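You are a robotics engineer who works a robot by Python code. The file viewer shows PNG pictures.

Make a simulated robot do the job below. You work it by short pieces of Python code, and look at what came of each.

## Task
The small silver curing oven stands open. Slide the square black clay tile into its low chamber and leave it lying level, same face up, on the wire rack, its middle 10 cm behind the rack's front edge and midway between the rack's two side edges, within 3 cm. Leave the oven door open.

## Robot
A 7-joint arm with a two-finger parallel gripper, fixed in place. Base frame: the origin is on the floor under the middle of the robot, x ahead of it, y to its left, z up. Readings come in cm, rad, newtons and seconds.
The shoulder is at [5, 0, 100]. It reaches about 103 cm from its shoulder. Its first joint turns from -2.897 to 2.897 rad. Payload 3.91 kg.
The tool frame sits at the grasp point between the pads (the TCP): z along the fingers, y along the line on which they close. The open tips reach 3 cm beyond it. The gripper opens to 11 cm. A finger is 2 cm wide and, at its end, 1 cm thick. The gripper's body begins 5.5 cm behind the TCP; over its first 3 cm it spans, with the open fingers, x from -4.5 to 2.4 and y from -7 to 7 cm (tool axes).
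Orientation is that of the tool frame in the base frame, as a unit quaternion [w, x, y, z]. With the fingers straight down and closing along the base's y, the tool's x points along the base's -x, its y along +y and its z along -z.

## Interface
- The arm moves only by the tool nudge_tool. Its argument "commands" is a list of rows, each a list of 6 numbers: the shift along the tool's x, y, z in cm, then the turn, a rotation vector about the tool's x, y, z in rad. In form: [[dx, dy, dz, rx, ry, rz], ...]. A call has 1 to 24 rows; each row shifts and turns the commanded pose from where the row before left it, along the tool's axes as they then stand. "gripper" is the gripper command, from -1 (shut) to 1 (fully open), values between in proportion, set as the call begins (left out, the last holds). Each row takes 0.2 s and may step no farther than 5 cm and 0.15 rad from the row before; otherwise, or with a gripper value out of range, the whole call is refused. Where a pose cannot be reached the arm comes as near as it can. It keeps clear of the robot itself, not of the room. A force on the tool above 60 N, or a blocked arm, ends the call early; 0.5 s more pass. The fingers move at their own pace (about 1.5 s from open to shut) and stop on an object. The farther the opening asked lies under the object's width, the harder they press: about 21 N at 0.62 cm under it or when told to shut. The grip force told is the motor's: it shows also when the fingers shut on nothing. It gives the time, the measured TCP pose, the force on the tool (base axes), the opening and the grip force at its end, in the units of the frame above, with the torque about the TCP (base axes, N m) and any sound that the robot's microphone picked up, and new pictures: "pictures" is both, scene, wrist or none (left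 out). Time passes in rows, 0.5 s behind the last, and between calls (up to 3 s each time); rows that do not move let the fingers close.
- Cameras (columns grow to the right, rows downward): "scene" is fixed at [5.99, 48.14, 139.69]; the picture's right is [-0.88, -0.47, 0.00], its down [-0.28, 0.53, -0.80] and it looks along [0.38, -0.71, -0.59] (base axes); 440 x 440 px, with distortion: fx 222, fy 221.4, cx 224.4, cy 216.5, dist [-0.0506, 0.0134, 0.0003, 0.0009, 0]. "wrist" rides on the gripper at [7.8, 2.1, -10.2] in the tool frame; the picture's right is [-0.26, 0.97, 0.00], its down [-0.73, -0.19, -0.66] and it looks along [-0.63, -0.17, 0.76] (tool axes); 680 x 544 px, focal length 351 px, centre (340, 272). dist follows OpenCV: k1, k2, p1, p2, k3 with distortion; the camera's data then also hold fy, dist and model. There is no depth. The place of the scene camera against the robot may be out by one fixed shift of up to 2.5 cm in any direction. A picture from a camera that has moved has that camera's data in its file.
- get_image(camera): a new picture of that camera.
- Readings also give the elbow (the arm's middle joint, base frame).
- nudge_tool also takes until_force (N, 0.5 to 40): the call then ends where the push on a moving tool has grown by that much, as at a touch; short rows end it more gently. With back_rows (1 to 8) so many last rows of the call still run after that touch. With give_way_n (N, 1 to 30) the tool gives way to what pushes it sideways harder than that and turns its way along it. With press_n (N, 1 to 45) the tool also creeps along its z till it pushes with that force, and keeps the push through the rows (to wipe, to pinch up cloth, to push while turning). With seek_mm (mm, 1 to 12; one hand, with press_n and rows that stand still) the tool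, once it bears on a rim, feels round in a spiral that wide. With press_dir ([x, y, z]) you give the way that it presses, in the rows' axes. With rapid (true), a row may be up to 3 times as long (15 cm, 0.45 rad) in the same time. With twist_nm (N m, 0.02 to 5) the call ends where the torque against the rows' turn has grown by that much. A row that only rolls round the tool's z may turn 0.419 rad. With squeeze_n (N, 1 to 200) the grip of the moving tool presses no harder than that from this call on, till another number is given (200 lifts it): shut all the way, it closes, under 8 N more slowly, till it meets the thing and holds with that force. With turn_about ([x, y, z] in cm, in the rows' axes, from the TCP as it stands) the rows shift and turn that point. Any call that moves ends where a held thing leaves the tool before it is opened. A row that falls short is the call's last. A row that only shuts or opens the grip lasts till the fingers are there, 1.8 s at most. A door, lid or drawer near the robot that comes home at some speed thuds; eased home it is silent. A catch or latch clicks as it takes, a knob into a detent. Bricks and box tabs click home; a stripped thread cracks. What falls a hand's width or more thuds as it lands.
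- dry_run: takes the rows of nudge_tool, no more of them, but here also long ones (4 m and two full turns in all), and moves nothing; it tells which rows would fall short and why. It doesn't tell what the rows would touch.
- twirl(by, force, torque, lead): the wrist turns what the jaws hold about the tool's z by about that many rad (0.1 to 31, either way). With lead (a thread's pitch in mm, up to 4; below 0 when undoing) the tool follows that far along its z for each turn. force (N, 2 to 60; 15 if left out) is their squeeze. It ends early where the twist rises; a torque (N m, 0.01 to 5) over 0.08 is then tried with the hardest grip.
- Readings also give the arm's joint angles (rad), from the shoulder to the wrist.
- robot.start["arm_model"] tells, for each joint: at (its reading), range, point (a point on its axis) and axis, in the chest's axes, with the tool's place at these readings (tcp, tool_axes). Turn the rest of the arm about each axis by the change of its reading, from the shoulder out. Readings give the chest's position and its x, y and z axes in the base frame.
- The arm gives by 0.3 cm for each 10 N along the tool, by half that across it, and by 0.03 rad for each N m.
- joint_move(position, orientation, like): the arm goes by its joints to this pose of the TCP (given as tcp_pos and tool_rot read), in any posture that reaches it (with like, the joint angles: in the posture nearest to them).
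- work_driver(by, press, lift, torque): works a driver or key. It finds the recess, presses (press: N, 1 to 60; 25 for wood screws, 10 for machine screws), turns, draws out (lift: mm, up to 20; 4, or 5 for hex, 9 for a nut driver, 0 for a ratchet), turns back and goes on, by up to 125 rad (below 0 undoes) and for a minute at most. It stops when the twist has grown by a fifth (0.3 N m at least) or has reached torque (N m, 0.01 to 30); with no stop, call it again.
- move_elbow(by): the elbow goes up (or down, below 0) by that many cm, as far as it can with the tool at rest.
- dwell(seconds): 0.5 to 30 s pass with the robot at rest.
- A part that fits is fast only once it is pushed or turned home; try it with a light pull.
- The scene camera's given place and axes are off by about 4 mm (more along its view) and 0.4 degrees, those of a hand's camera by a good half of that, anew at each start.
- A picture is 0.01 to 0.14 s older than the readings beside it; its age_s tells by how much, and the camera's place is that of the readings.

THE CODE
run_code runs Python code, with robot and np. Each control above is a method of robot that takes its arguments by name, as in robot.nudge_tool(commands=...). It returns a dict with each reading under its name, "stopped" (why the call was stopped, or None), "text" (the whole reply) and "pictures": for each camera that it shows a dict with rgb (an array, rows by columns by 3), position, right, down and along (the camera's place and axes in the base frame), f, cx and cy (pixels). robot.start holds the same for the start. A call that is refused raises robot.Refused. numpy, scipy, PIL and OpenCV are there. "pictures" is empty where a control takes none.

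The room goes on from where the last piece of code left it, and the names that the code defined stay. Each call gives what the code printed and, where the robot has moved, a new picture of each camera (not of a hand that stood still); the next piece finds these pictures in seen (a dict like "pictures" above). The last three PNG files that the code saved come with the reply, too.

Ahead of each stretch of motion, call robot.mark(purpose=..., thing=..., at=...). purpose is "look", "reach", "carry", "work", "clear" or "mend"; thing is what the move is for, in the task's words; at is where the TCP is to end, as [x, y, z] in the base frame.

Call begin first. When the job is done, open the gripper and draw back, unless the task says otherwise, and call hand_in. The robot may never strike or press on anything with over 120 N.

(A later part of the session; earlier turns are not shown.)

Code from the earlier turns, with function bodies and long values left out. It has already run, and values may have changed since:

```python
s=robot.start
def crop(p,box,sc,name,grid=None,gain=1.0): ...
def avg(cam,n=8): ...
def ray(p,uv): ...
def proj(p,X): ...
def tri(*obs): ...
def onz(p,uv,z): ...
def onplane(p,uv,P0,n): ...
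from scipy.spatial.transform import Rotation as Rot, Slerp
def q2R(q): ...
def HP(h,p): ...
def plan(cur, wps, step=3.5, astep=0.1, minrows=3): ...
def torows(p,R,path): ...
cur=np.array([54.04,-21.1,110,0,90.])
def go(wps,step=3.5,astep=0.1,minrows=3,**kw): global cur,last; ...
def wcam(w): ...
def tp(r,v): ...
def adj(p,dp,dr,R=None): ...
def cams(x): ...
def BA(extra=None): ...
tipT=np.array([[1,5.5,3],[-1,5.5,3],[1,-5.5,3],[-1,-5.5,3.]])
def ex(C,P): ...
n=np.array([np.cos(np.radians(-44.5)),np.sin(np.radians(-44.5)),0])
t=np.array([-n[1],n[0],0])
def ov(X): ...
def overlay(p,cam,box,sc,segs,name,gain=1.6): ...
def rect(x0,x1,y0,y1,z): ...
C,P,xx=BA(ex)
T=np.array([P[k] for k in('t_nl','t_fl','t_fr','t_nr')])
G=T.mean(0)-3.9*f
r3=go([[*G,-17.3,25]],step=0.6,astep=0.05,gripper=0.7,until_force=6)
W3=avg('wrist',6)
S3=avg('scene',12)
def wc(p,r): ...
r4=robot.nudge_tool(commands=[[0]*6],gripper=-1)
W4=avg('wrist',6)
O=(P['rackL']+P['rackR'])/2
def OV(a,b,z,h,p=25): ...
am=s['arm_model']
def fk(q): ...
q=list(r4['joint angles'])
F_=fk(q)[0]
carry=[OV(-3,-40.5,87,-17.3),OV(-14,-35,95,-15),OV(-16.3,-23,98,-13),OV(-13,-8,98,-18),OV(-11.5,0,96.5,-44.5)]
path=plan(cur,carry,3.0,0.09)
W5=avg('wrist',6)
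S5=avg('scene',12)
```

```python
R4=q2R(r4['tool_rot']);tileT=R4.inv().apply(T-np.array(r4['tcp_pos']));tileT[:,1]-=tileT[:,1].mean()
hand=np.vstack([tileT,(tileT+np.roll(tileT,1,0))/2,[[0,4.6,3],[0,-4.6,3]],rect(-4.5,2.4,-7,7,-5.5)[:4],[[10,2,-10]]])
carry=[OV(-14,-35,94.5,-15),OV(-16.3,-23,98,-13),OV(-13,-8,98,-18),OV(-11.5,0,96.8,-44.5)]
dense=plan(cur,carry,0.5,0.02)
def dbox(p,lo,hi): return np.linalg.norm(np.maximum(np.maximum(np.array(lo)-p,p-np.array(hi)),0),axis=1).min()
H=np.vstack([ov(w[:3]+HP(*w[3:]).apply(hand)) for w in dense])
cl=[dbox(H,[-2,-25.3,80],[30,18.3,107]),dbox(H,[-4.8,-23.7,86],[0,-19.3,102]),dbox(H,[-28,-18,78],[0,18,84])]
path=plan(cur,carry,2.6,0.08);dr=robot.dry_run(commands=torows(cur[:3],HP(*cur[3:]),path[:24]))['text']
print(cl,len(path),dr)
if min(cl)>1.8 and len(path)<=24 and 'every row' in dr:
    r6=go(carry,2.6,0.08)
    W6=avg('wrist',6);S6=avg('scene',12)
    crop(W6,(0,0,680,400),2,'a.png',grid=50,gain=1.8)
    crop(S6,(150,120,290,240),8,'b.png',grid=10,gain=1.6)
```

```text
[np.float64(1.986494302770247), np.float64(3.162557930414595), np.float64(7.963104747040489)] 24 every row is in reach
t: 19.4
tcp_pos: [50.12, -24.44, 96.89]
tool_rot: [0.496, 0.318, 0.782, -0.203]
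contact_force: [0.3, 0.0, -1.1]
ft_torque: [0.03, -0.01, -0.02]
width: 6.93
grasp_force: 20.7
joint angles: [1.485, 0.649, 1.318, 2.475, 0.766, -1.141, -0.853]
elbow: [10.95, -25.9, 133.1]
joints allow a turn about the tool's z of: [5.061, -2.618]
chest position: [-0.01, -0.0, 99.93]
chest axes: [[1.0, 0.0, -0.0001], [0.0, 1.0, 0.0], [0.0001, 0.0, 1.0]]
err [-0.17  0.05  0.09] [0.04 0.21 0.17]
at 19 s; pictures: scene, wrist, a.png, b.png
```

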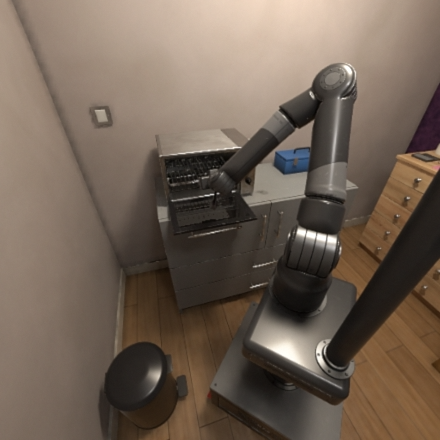

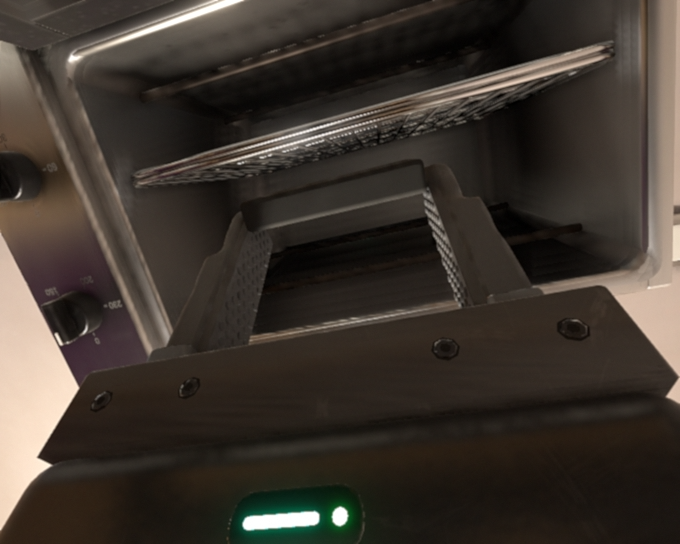

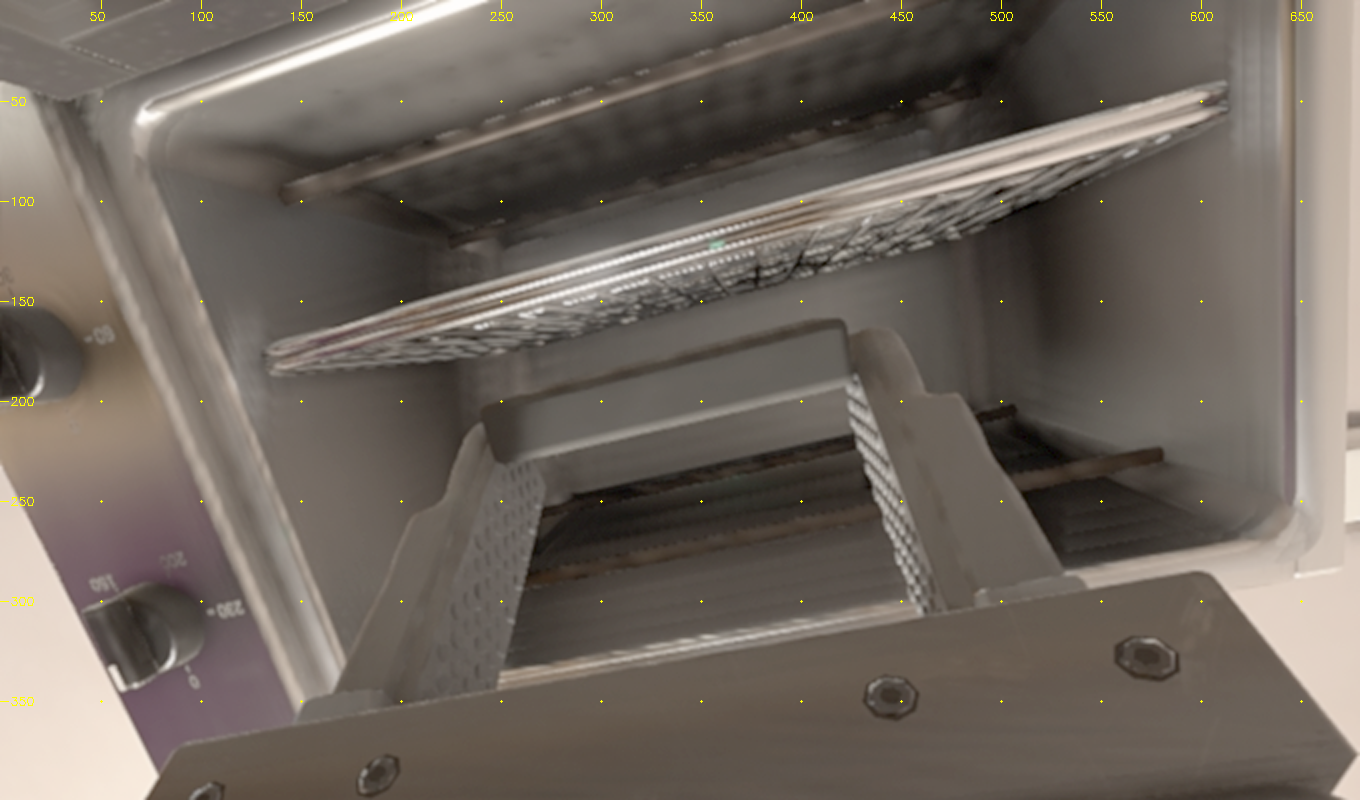

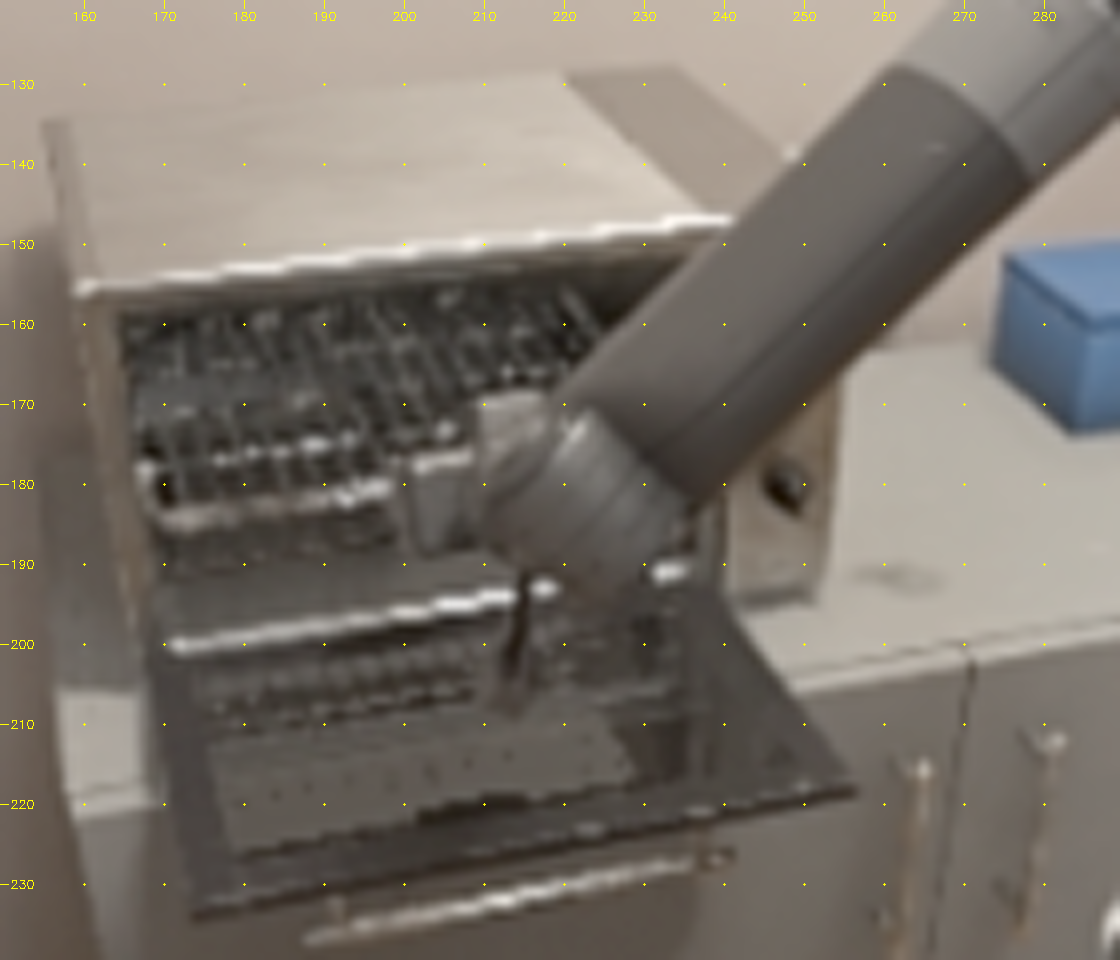

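```python
c6=wc(W6,r6)
def Wp(a,b,z): X=O+a*n+b*t;return np.array([X[0],X[1],z])
print(proj(c6,[P['rackR'],P['rackL']]))
crop(W6,(115,120,275,210),8,'a.png',grid=10,gain=1.7)
crop(W6,(470,25,630,125),8,'b.png',grid=10,gain=1.7)
crop(W6,(260,90,440,350),4,'c.png',grid=20,gain=1.7)
for nm,uv,b in[('rod top front L',(581,226.5),16.2),('rod top back L',(507,204),16.2),('rod low front R',(140,97),-16.2),('rod low back R',(225,120),-16.2),('rack back L',(484,115),16),('rack back R',(236,178),-16)]:
    print(nm,ov(onplane(c6,uv,Wp(0,b,0),t)))
for uv in[(260,331),(450,300),(560,281),(620,269),(648,287),(670,285)]:
    print('lip',uv,ov(onplane(c6,uv,Wp(-1.5,0,0),n)))
```

```text
[[123.42 181.64]
 [620.61  46.62]]
rod top front L [  5.57  16.2  102.48]
rod top back L [ 22.29  16.2  102.39]
rod low front R [  6.17 -16.2   84.51]
rod low back R [ 23.08 -16.2   84.25]
rack back L [26.71 16.   91.28]
rack back R [ 20.47 -16.    91.6 ]
lip (260, 331) [ -1.5   -8.79 103.57]
lip (450, 300) [ -1.5    4.59 103.74]
lip (560, 281) [ -1.5   11.34 103.76]
lip (620, 269) [ -1.5   14.76 103.66]
lip (648, 287) [ -1.5   16.28 105.14]
lip (670, 285) [ -1.5   17.48 105.25]
at 19 s; pictures: a.png, b.png, c.png
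```

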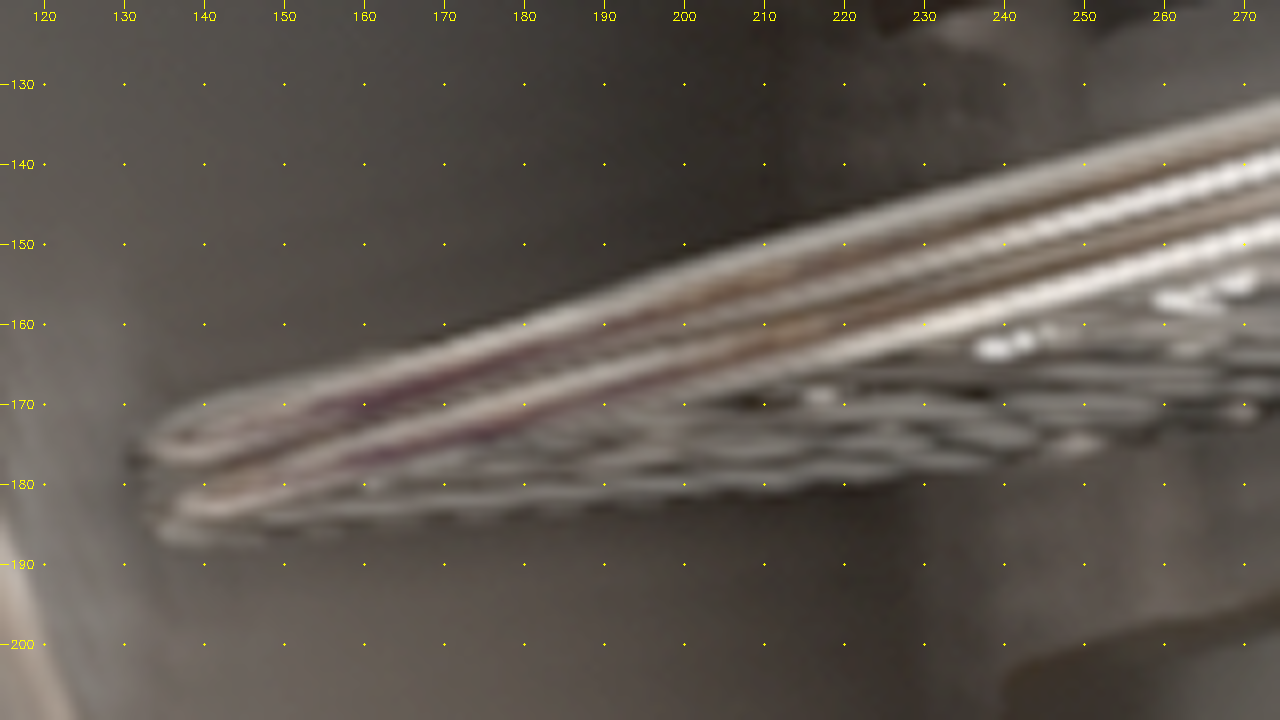

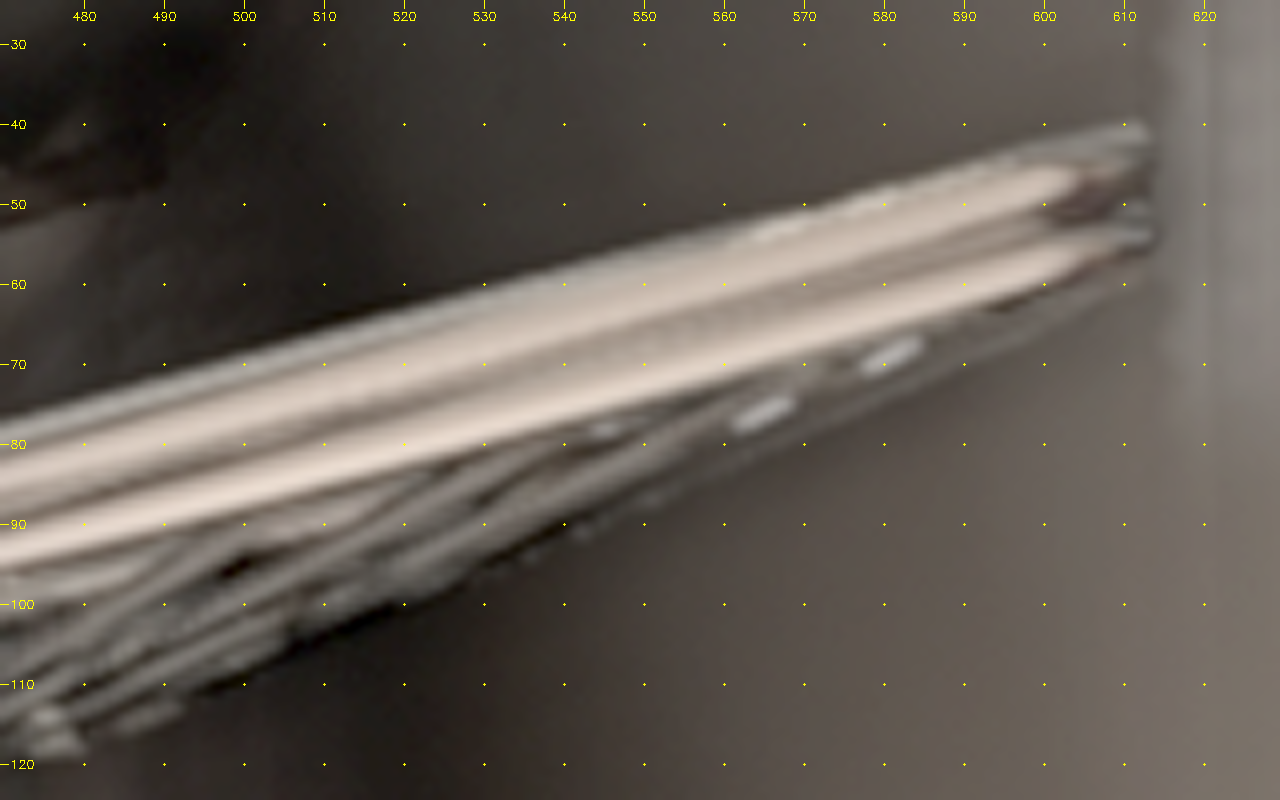

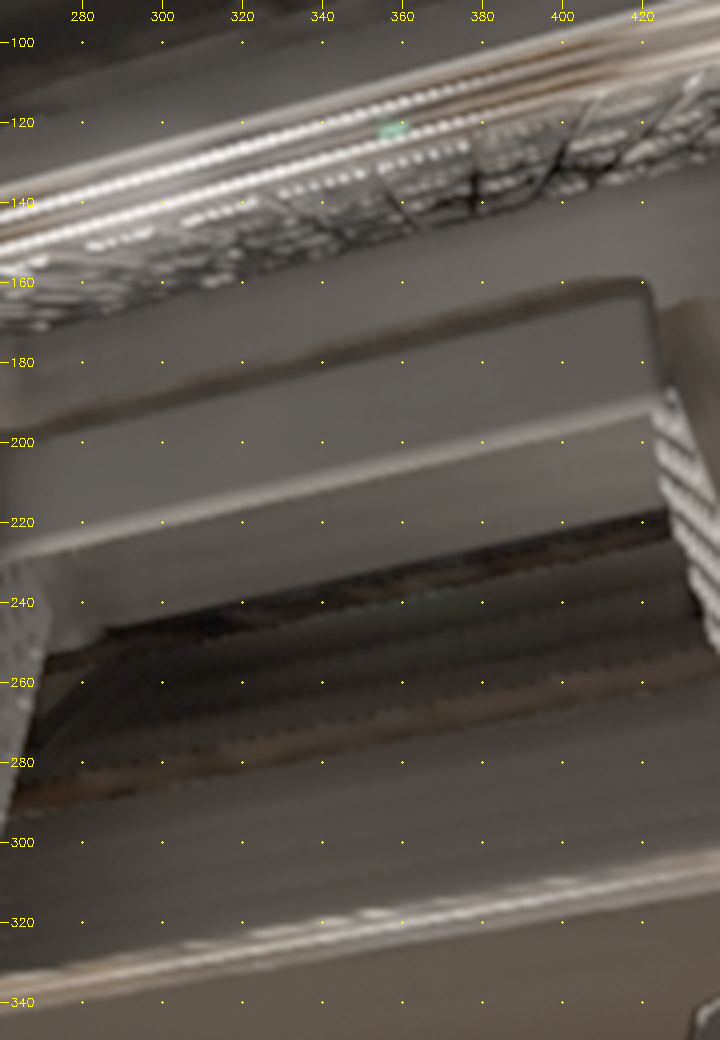

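```python
def linepl(p,a,b):
    o,d1=ray(p,a);_,d2=ray(p,b);m=np.cross(d1,d2);m/=np.linalg.norm(m);return m,m@o
def line2(A,B):
    return np.array([ov(np.linalg.solve(np.array([A[0],B[0],t]),[A[1],B[1],Wp(0,b,0)@t])) for b in(-12,0,12)])
print('front bar',line2(linepl(C['W0'],(60,109),(330,234.5)),linepl(c6,(275,146.5),(560,66.5))))
print('top lip',line2(linepl(C['W0'],(0,210),(300,322)),linepl(c6,(260,334),(440,303))))
print('lower rod',line2(linepl(C['W0'],(70,128),(350,254)),linepl(c6,(140,97),(440,2))))
for z in(91.3,91.6):
    print('sides',[ov(onz(C['W0'],uv,z)) for uv in[(25,120),(27,215),(372,267),(323,325)]])
print('top of bar',[ov(onplane(c6,uv,Wp(0.5,0,0),n)) for uv in[(275,151),(360,127),(470,96)]])
fin=np.array(OV(6.3,0,94.0,-44.5))
print(ov(fin[:3]+HP(*fin[3:]).apply(np.vstack([tileT.mean(0),[[-4.5,0,-5.5],[-4.5,0,-8.5],[-4.5,0,-10.5],[-3.2,0,-12],[-4,0,-15],[0,0,-20.5],[2.4,0,-5.5],[7.8,2.1,-10.2]]]))))
print(robot.dry_run(commands=torows(cur[:3],HP(*cur[3:]),plan(cur,[OV(-3,0,95,-44.5),fin],1.5)))['text'])
```

```text
front bar [[ -0.31 -12.    91.76]
 [ -0.23   0.    91.61]
 [ -0.14  12.    91.47]]
top lip [[ -0.83 -12.   104.07]
 [ -0.74  -0.   104.14]
 [ -0.64  12.   104.21]]
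lower rod [[  5.57 -12.    84.7 ]
 [  5.53   0.    84.69]
 [  5.49  12.    84.68]]
sides [array([  2.27, -15.95,  91.3 ]), array([ 12.27, -15.94,  91.3 ]), array([ 1.45, 16.14, 91.3 ]), array([12.44, 16.  , 91.3 ])]
sides [array([  2.05, -15.77,  91.6 ]), array([ 11.96, -15.76,  91.6 ]), array([ 1.25, 15.99, 91.6 ]), array([12.12, 15.85, 91.6 ])]
top of bar [array([ 0.5 , -4.78, 91.85]), array([ 0.5 ,  1.06, 91.77]), array([ 0.5 ,  7.93, 91.67])]
[[ 10.25   0.    92.62]
 [  3.22   0.   100.4 ]
 [  0.5   -0.   101.67]
 [ -1.31   0.   102.52]
 [ -3.22  -0.   101.97]
 [ -5.6    0.   103.96]
 [-12.28   0.   102.66]
 [  0.3    0.    94.15]
 [ -6.24   2.1   91.24]]
every row is in reach
at 19 s; pictures: scene, wrist
```

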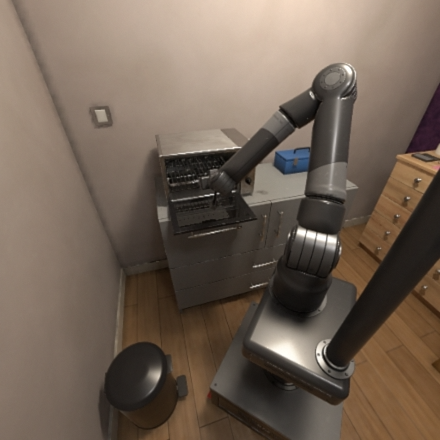

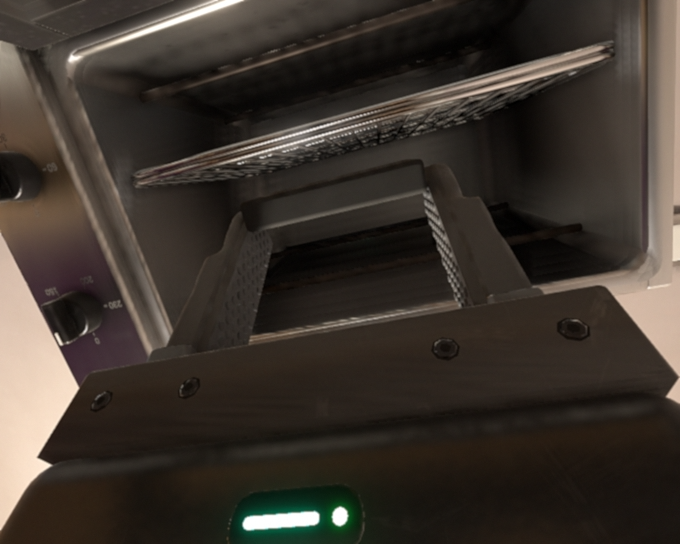

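```python
robot.mark(purpose="carry",thing="square black clay tile",at=[float(v) for v in OV(5.7,0,94.15,0)[:3]])
r7=go([OV(-4,0,95.4,-44.5),OV(3.8,0,94.9,-44.5)],1.5)
W7=avg('wrist',6);S7=avg('scene',12);c7=wc(W7,r7)
overlay(W7,c7,np.array((0,0,680,400)),2,[(np.array([Wp(-0.25,-4,91.8),Wp(-0.25,6,91.8)]),(255,0,0))],'a.png',gain=1.8)
crop(S7,(150,120,260,210),10,'b.png',grid=10,gain=1.6)
print(ov(c7['position']),ov(r7['tcp_pos']))
```

```text
t: 22.3
tcp_pos: [61.06, -35.06, 95.07]
tool_rot: [0.497, 0.318, 0.781, -0.203]
contact_force: [0.5, -0.7, -1.4]
ft_torque: [0.04, 0.0, 0.03]
width: 6.93
grasp_force: 21.2
joint angles: [1.339, 0.845, 1.11, 2.079, 0.684, -0.977, -1.047]
elbow: [16.07, -30.72, 126.55]
joints allow a turn about the tool's z of: [5.236, -5.411]
chest position: [-0.01, -0.0, 99.93]
chest axes: [[1.0, 0.0, -0.0001], [0.0, 1.0, 0.0], [0.0001, 0.0, 1.0]]
err [-0.15  0.16  0.17] [-0.02  0.06  0.15]
[-8.48  1.92 92.64] [ 3.59  0.01 95.07]
at 22 s; pictures: scene, wrist, a.png, b.png
```

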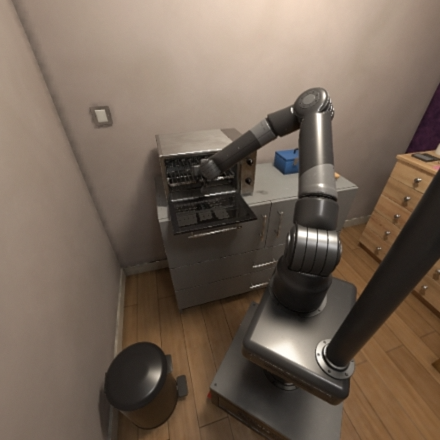

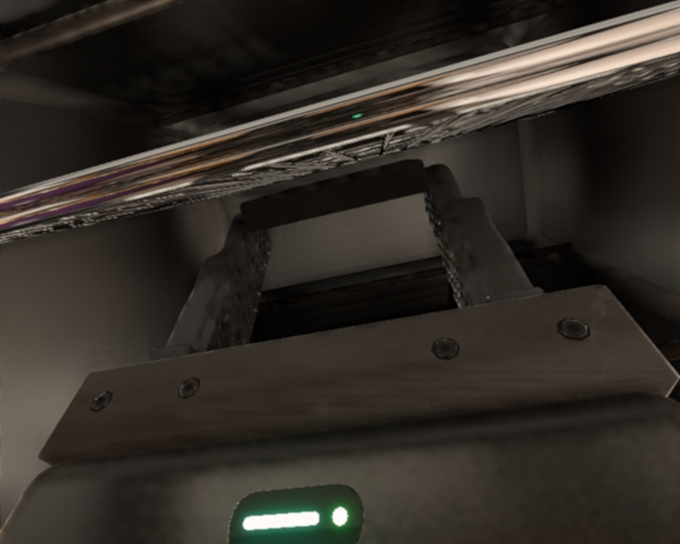

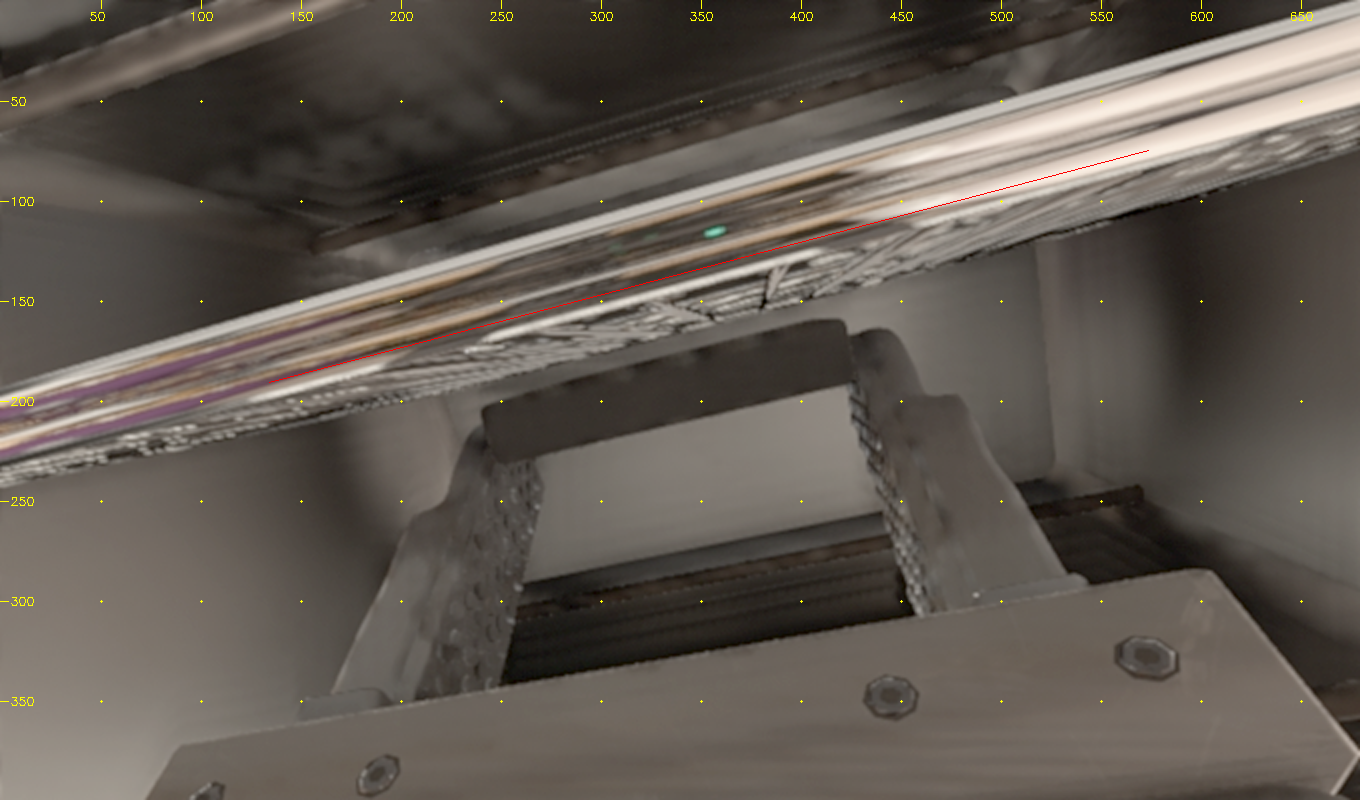

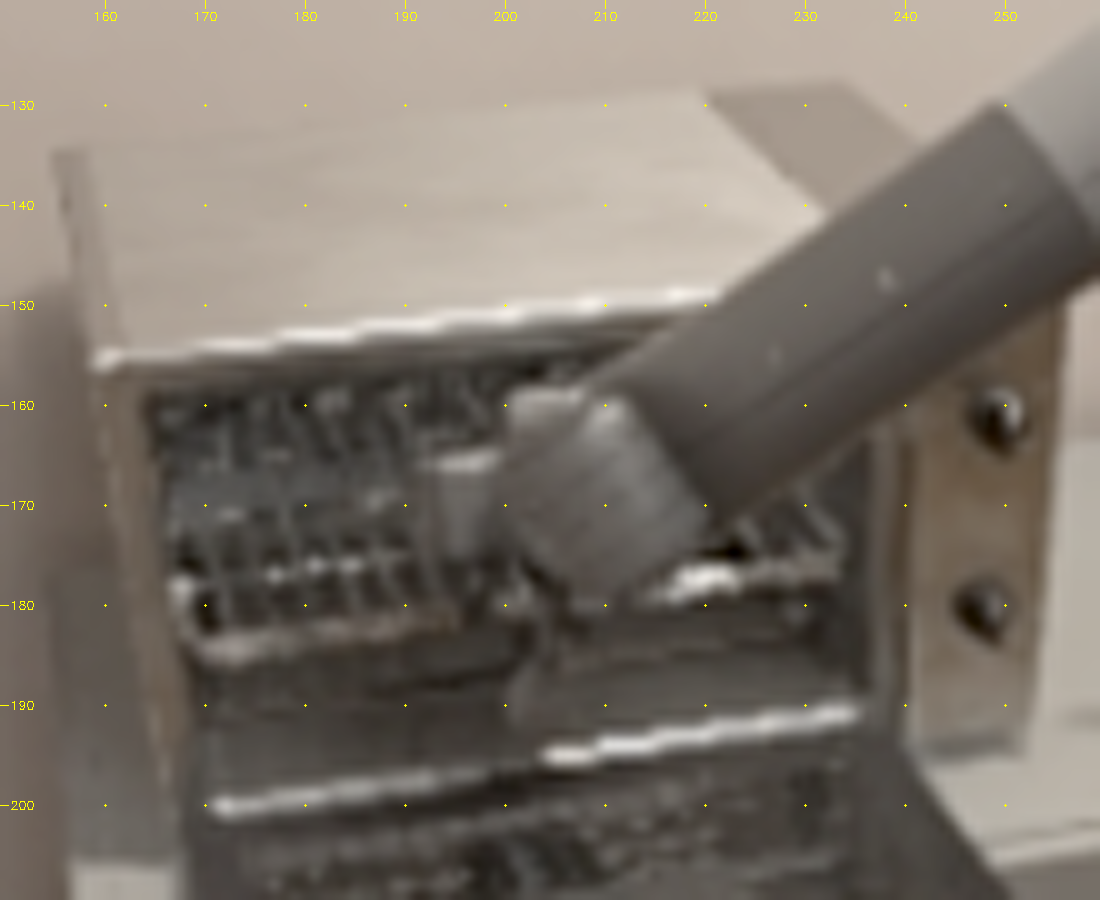

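```python
path=np.array([OV(a,0,z,-44.5) for a,z in[(4.25,94.85),(4.7,94.8),(5.15,94.74),(5.55,94.67),(5.8,94.58),(5.85,94.48)]]+[OV(5.85,0,94.48-0.06*i,-44.5) for i in range(1,14)])
r8=robot.nudge_tool(commands=torows(cur[:3],HP(*cur[3:]),path),until_force=2.5);print(r8['text'],r8['stopped'])
print(ov(r8['tcp_pos']),ov(tp(r8,tileT)))
W8=avg('wrist',6);S8=avg('scene',12)
crop(W8,(180,90,520,290),4,'a.png',grid=20,gain=2.0)
```

```text
t: 25.7
tcp_pos: [62.7, -36.53, 94.21]
tool_rot: [0.499, 0.317, 0.781, -0.202]
contact_force: [0.4, 0.0, 1.5]
ft_torque: [-0.05, -0.07, 0.01]
width: 6.93
grasp_force: 20.6
joint angles: [1.312, 0.883, 1.086, 2.018, 0.665, -0.963, -1.068]
elbow: [16.92, -31.7, 124.91]
joints allow a turn about the tool's z of: [5.236, -5.411]
chest position: [-0.02, -0.0, 99.93]
chest axes: [[1.0, 0.0, 0.0], [0.0, 1.0, 0.0], [0.0, 0.0, 1.0]]
stopped in row 14: the force on the tool changed by as much as was asked; the commanded pose now lies on the row's line, as far along as the tool got stopped in row 14: the force on the tool changed by as much as was asked; the commanded pose now lies on the row's line, as far along as the tool got
[ 5.79  0.11 94.21] [[ 6.3   3.52 92.83]
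 [13.08  3.53 92.85]
 [13.19 -3.22 92.85]
 [ 6.4  -3.3  92.83]]
at 26 s; pictures: scene, wrist, a.png
```

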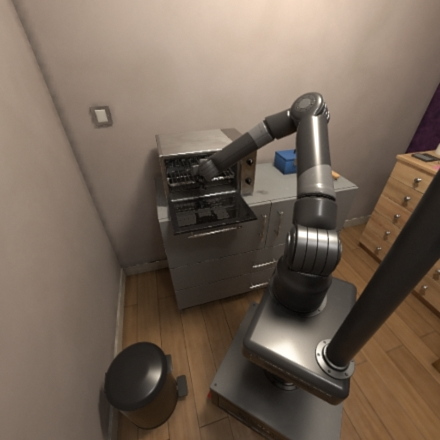

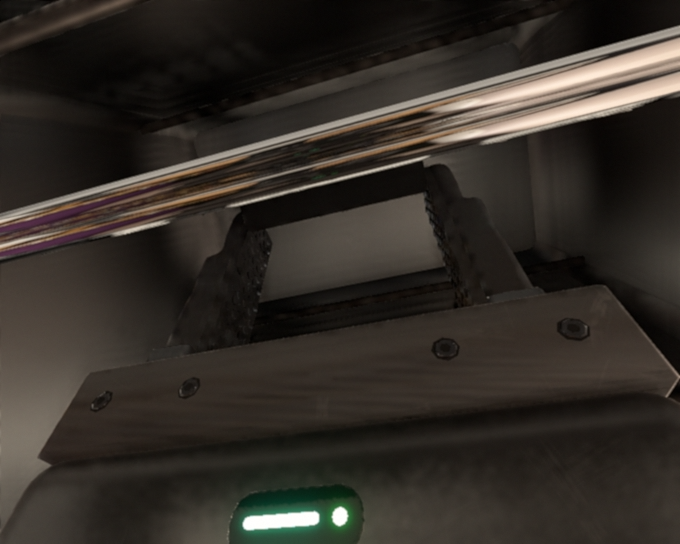

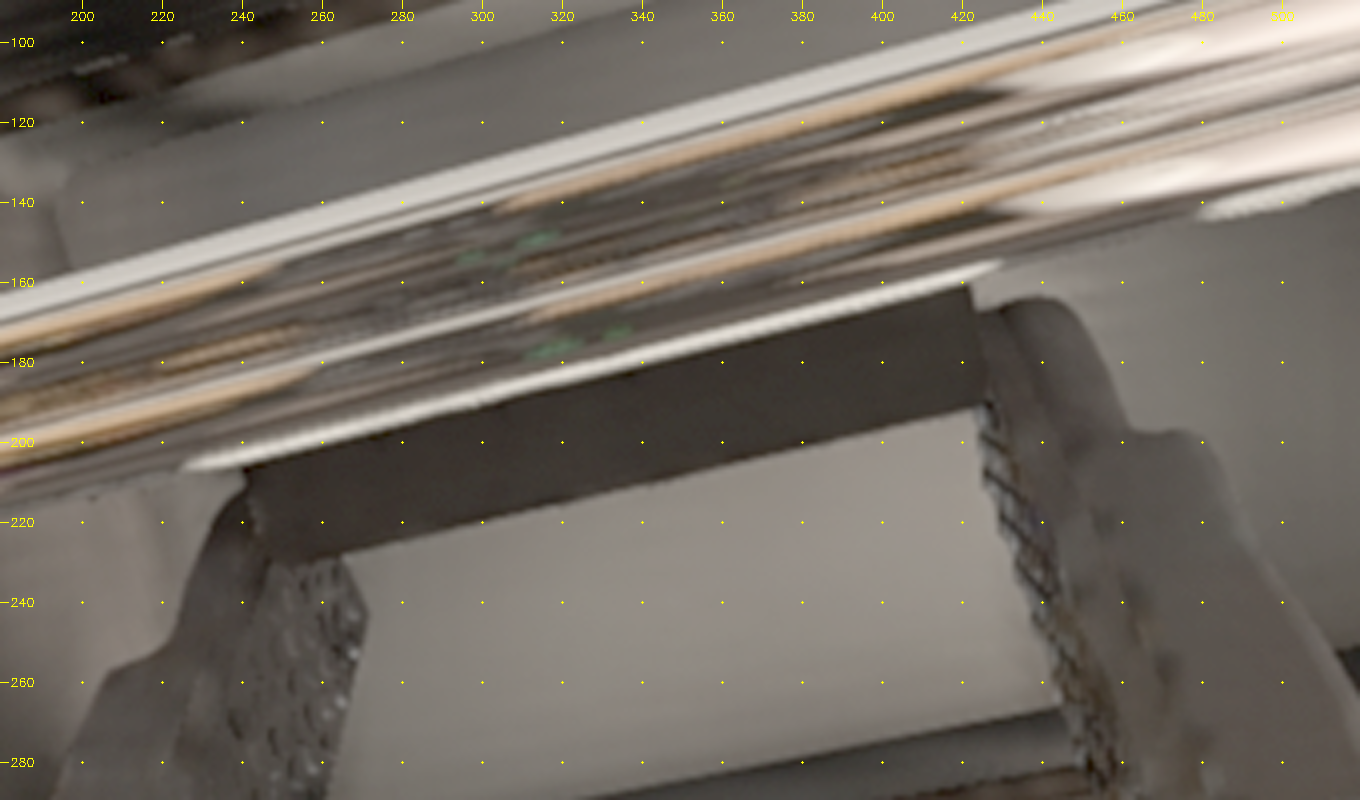

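```python
end=OV(-12,0,101.5,-44.5,35)
robot.mark(purpose="clear",thing="square black clay tile",at=[float(v) for v in end[:3]])
r9=robot.nudge_tool(commands=[[0]*6],gripper=0.8);print(r9['text'])
if r9['width']>9:
    cur=np.array(OV(5.85,0,94.15,-44.5))
    r10=go([OV(3.5,0,94.7,-44.5),OV(-2,0,95.8,-44.5),end],1.6,gripper=1)
    W10=avg('wrist',8);S10=avg('scene',12);c10=wc(W10,r10)
    print(proj(c10,tp(r8,tileT)))
    crop(W10,(100,0,680,260),2,'a.png',grid=50,gain=1.8)
    crop(W10,(300,80,470,190),7,'c.png',grid=10,gain=2.0)
    crop(S10,(150,120,260,210),10,'b.png',grid=10,gain=1.6)
```

```text
t: 26.6
tcp_pos: [62.7, -36.53, 94.18]
tool_rot: [0.499, 0.317, 0.781, -0.201]
contact_force: [-0.3, 0.7, -0.3]
mean force: [0.11, 0.18, 0.18]
ft_torque: [0.01, -0.01, 0.01]
width: 9.92
grasp_force: 0.1
joint angles: [1.311, 0.885, 1.086, 2.018, 0.665, -0.963, -1.068]
elbow: [16.92, -31.7, 124.91]
joints allow a turn about the tool's z of: [5.236, -5.411]
chest position: [-0.01, -0.0, 99.93]
chest axes: [[1.0, 0.0, -0.0001], [0.0, 1.0, 0.0], [0.0001, 0.0, 1.0]]
t: 30.1
tcp_pos: [49.96, -24.02, 101.55]
tool_rot: [0.429, 0.335, 0.82, -0.175]
contact_force: [-0.1, -0.2, 0.6]
ft_torque: [0.03, -0.01, 0.05]
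width: 11.01
grasp_force: 0.0
joint angles: [1.695, 0.45, 1.525, 2.389, 1.15, -0.817, -1.082]
elbow: [6.73, -18.81, 137.68]
joints allow a turn about the tool's z of: [4.887, -2.094]
chest position: [-0.02, -0.0, 99.93]
chest axes: [[1.0, 0.0, 0.0], [0.0, 1.0, 0.0], [0.0, 0.0, 1.0]]
err [0.02 0.12 0.05] [-0.14 -0.18  0.07]
[[391.2  125.93]
 [391.3  145.02]
 [328.06 161.34]
 [313.43 146.74]]
at 30 s; pictures: scene, wrist, a.png, c.png, b.png
```

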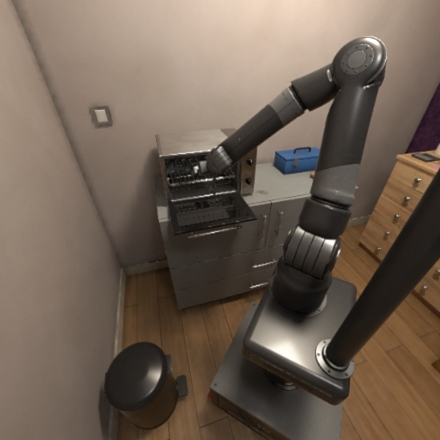

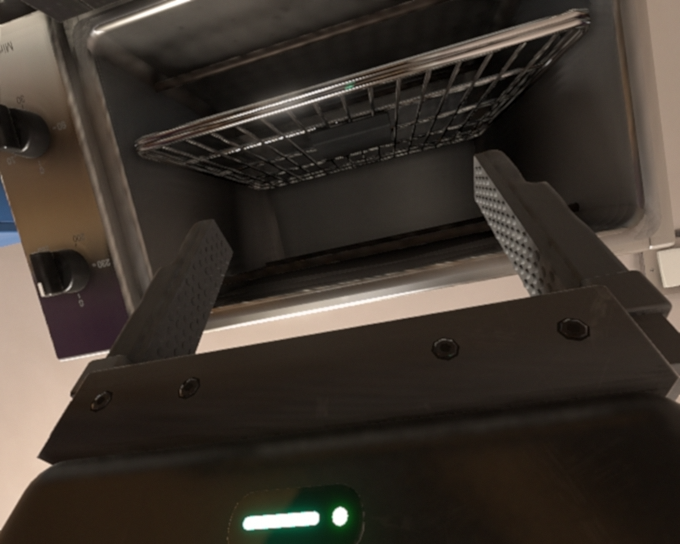

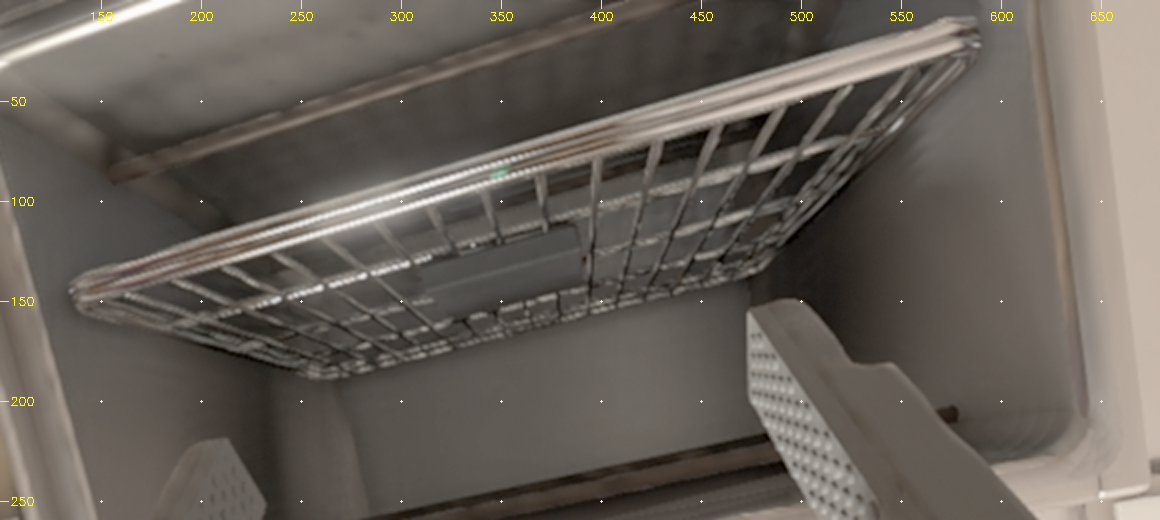

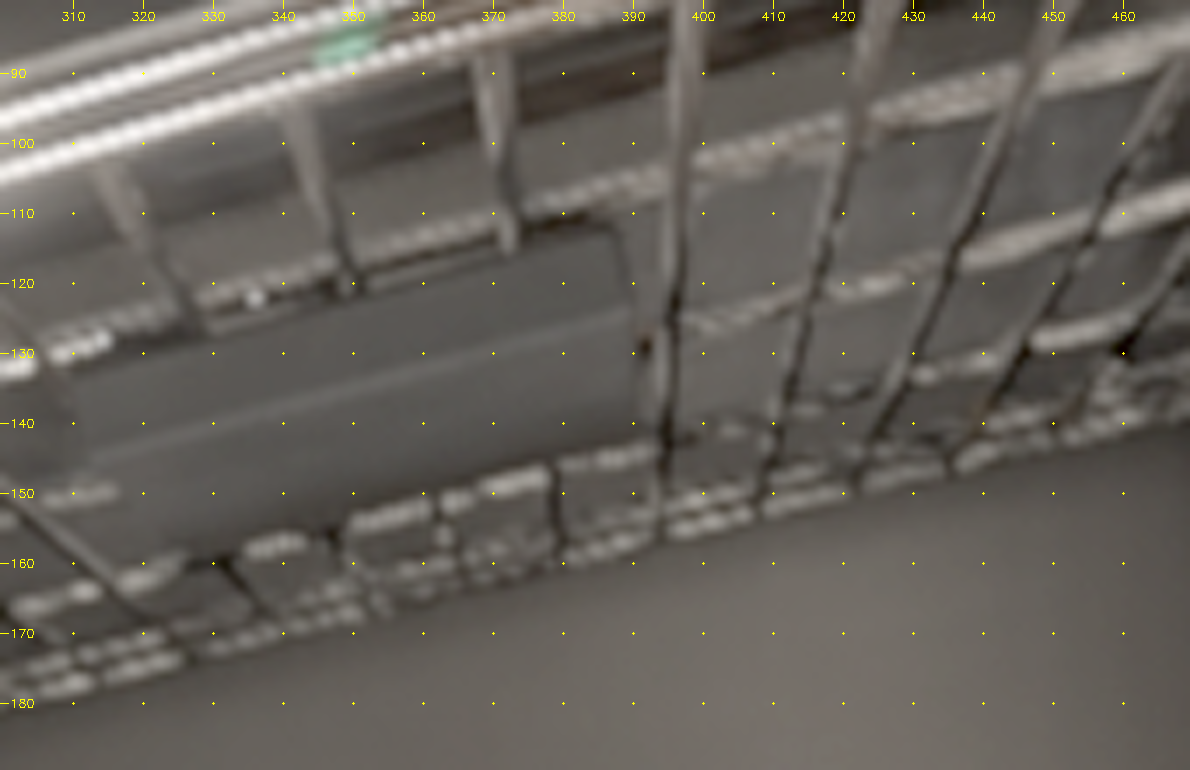

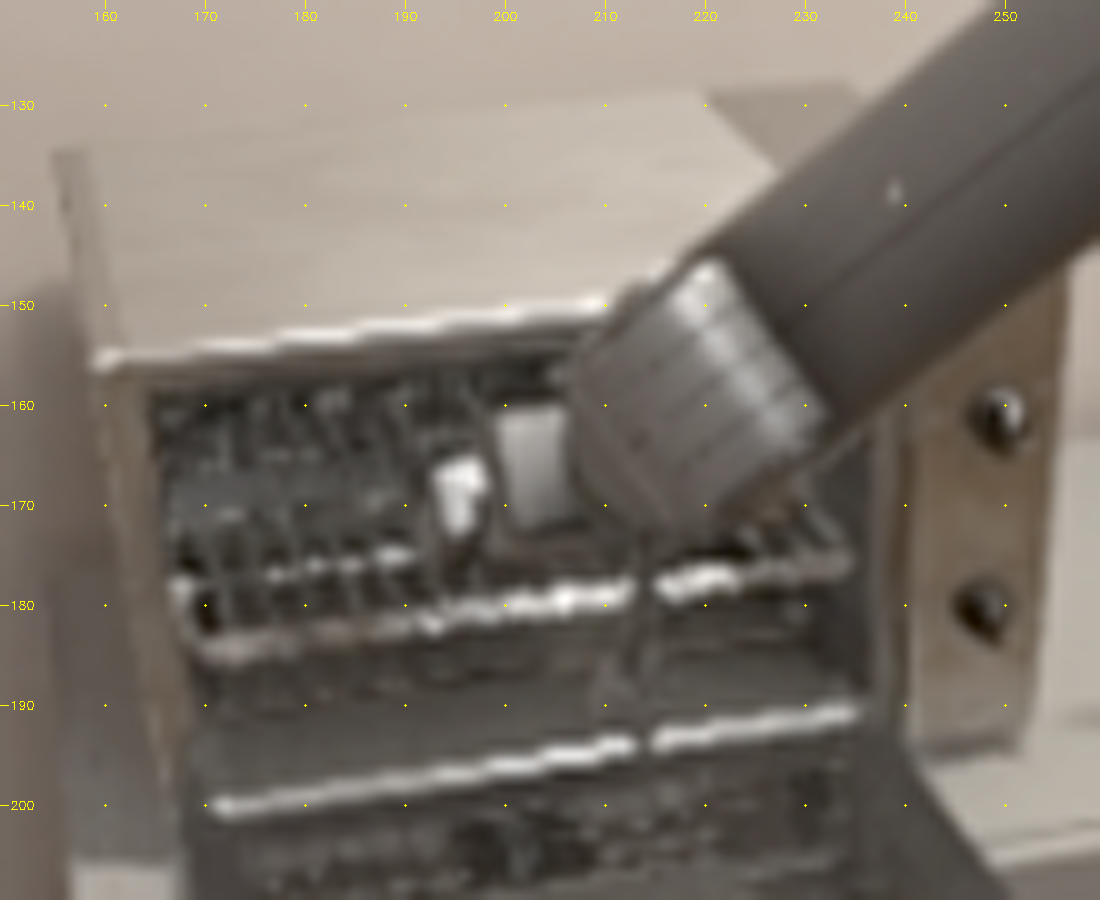

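```python
Tt=np.array([ov(onz(c10,uv,92.8)) for uv in[(391,124),(392,142.5),(327,159),(312,145)]]);print(Tt,Tt.mean(0))
Fb=np.array([ov(onz(c10,uv,91.85)) for uv in[(250,117.5),(350,89),(500,46)]]);print(Fb)
Sd=np.array([ov(onz(c10,uv,91.7)) for uv in[(140,156),(235,182),(586,28),(495,119)]]);print(Sd)
print('depth',Tt[:,0].mean()-Fb[:,0].mean(),'side',Tt[:,1].mean()-Sd[:,1].mean())
```

```text
[[ 5.85  3.51 92.8 ]
 [12.29  3.61 92.8 ]
 [12.24 -3.15 92.8 ]
 [ 5.89 -3.3  92.8 ]] [ 9.07  0.17 92.8 ]
[[-0.83 -5.92 91.85]
 [-0.81  1.03 91.85]
 [-0.81 10.3  91.85]]
[[  0.82 -15.72  91.7 ]
 [ 16.84 -15.39  91.7 ]
 [  0.53  15.77  91.7 ]
 [ 18.46  15.44  91.7 ]]
depth 9.882671083271324 side 0.14236322137275859
at 30 s; pictures: none, as the robot has not moved
```

Request:
hand_in()

```text
Handed in.
```

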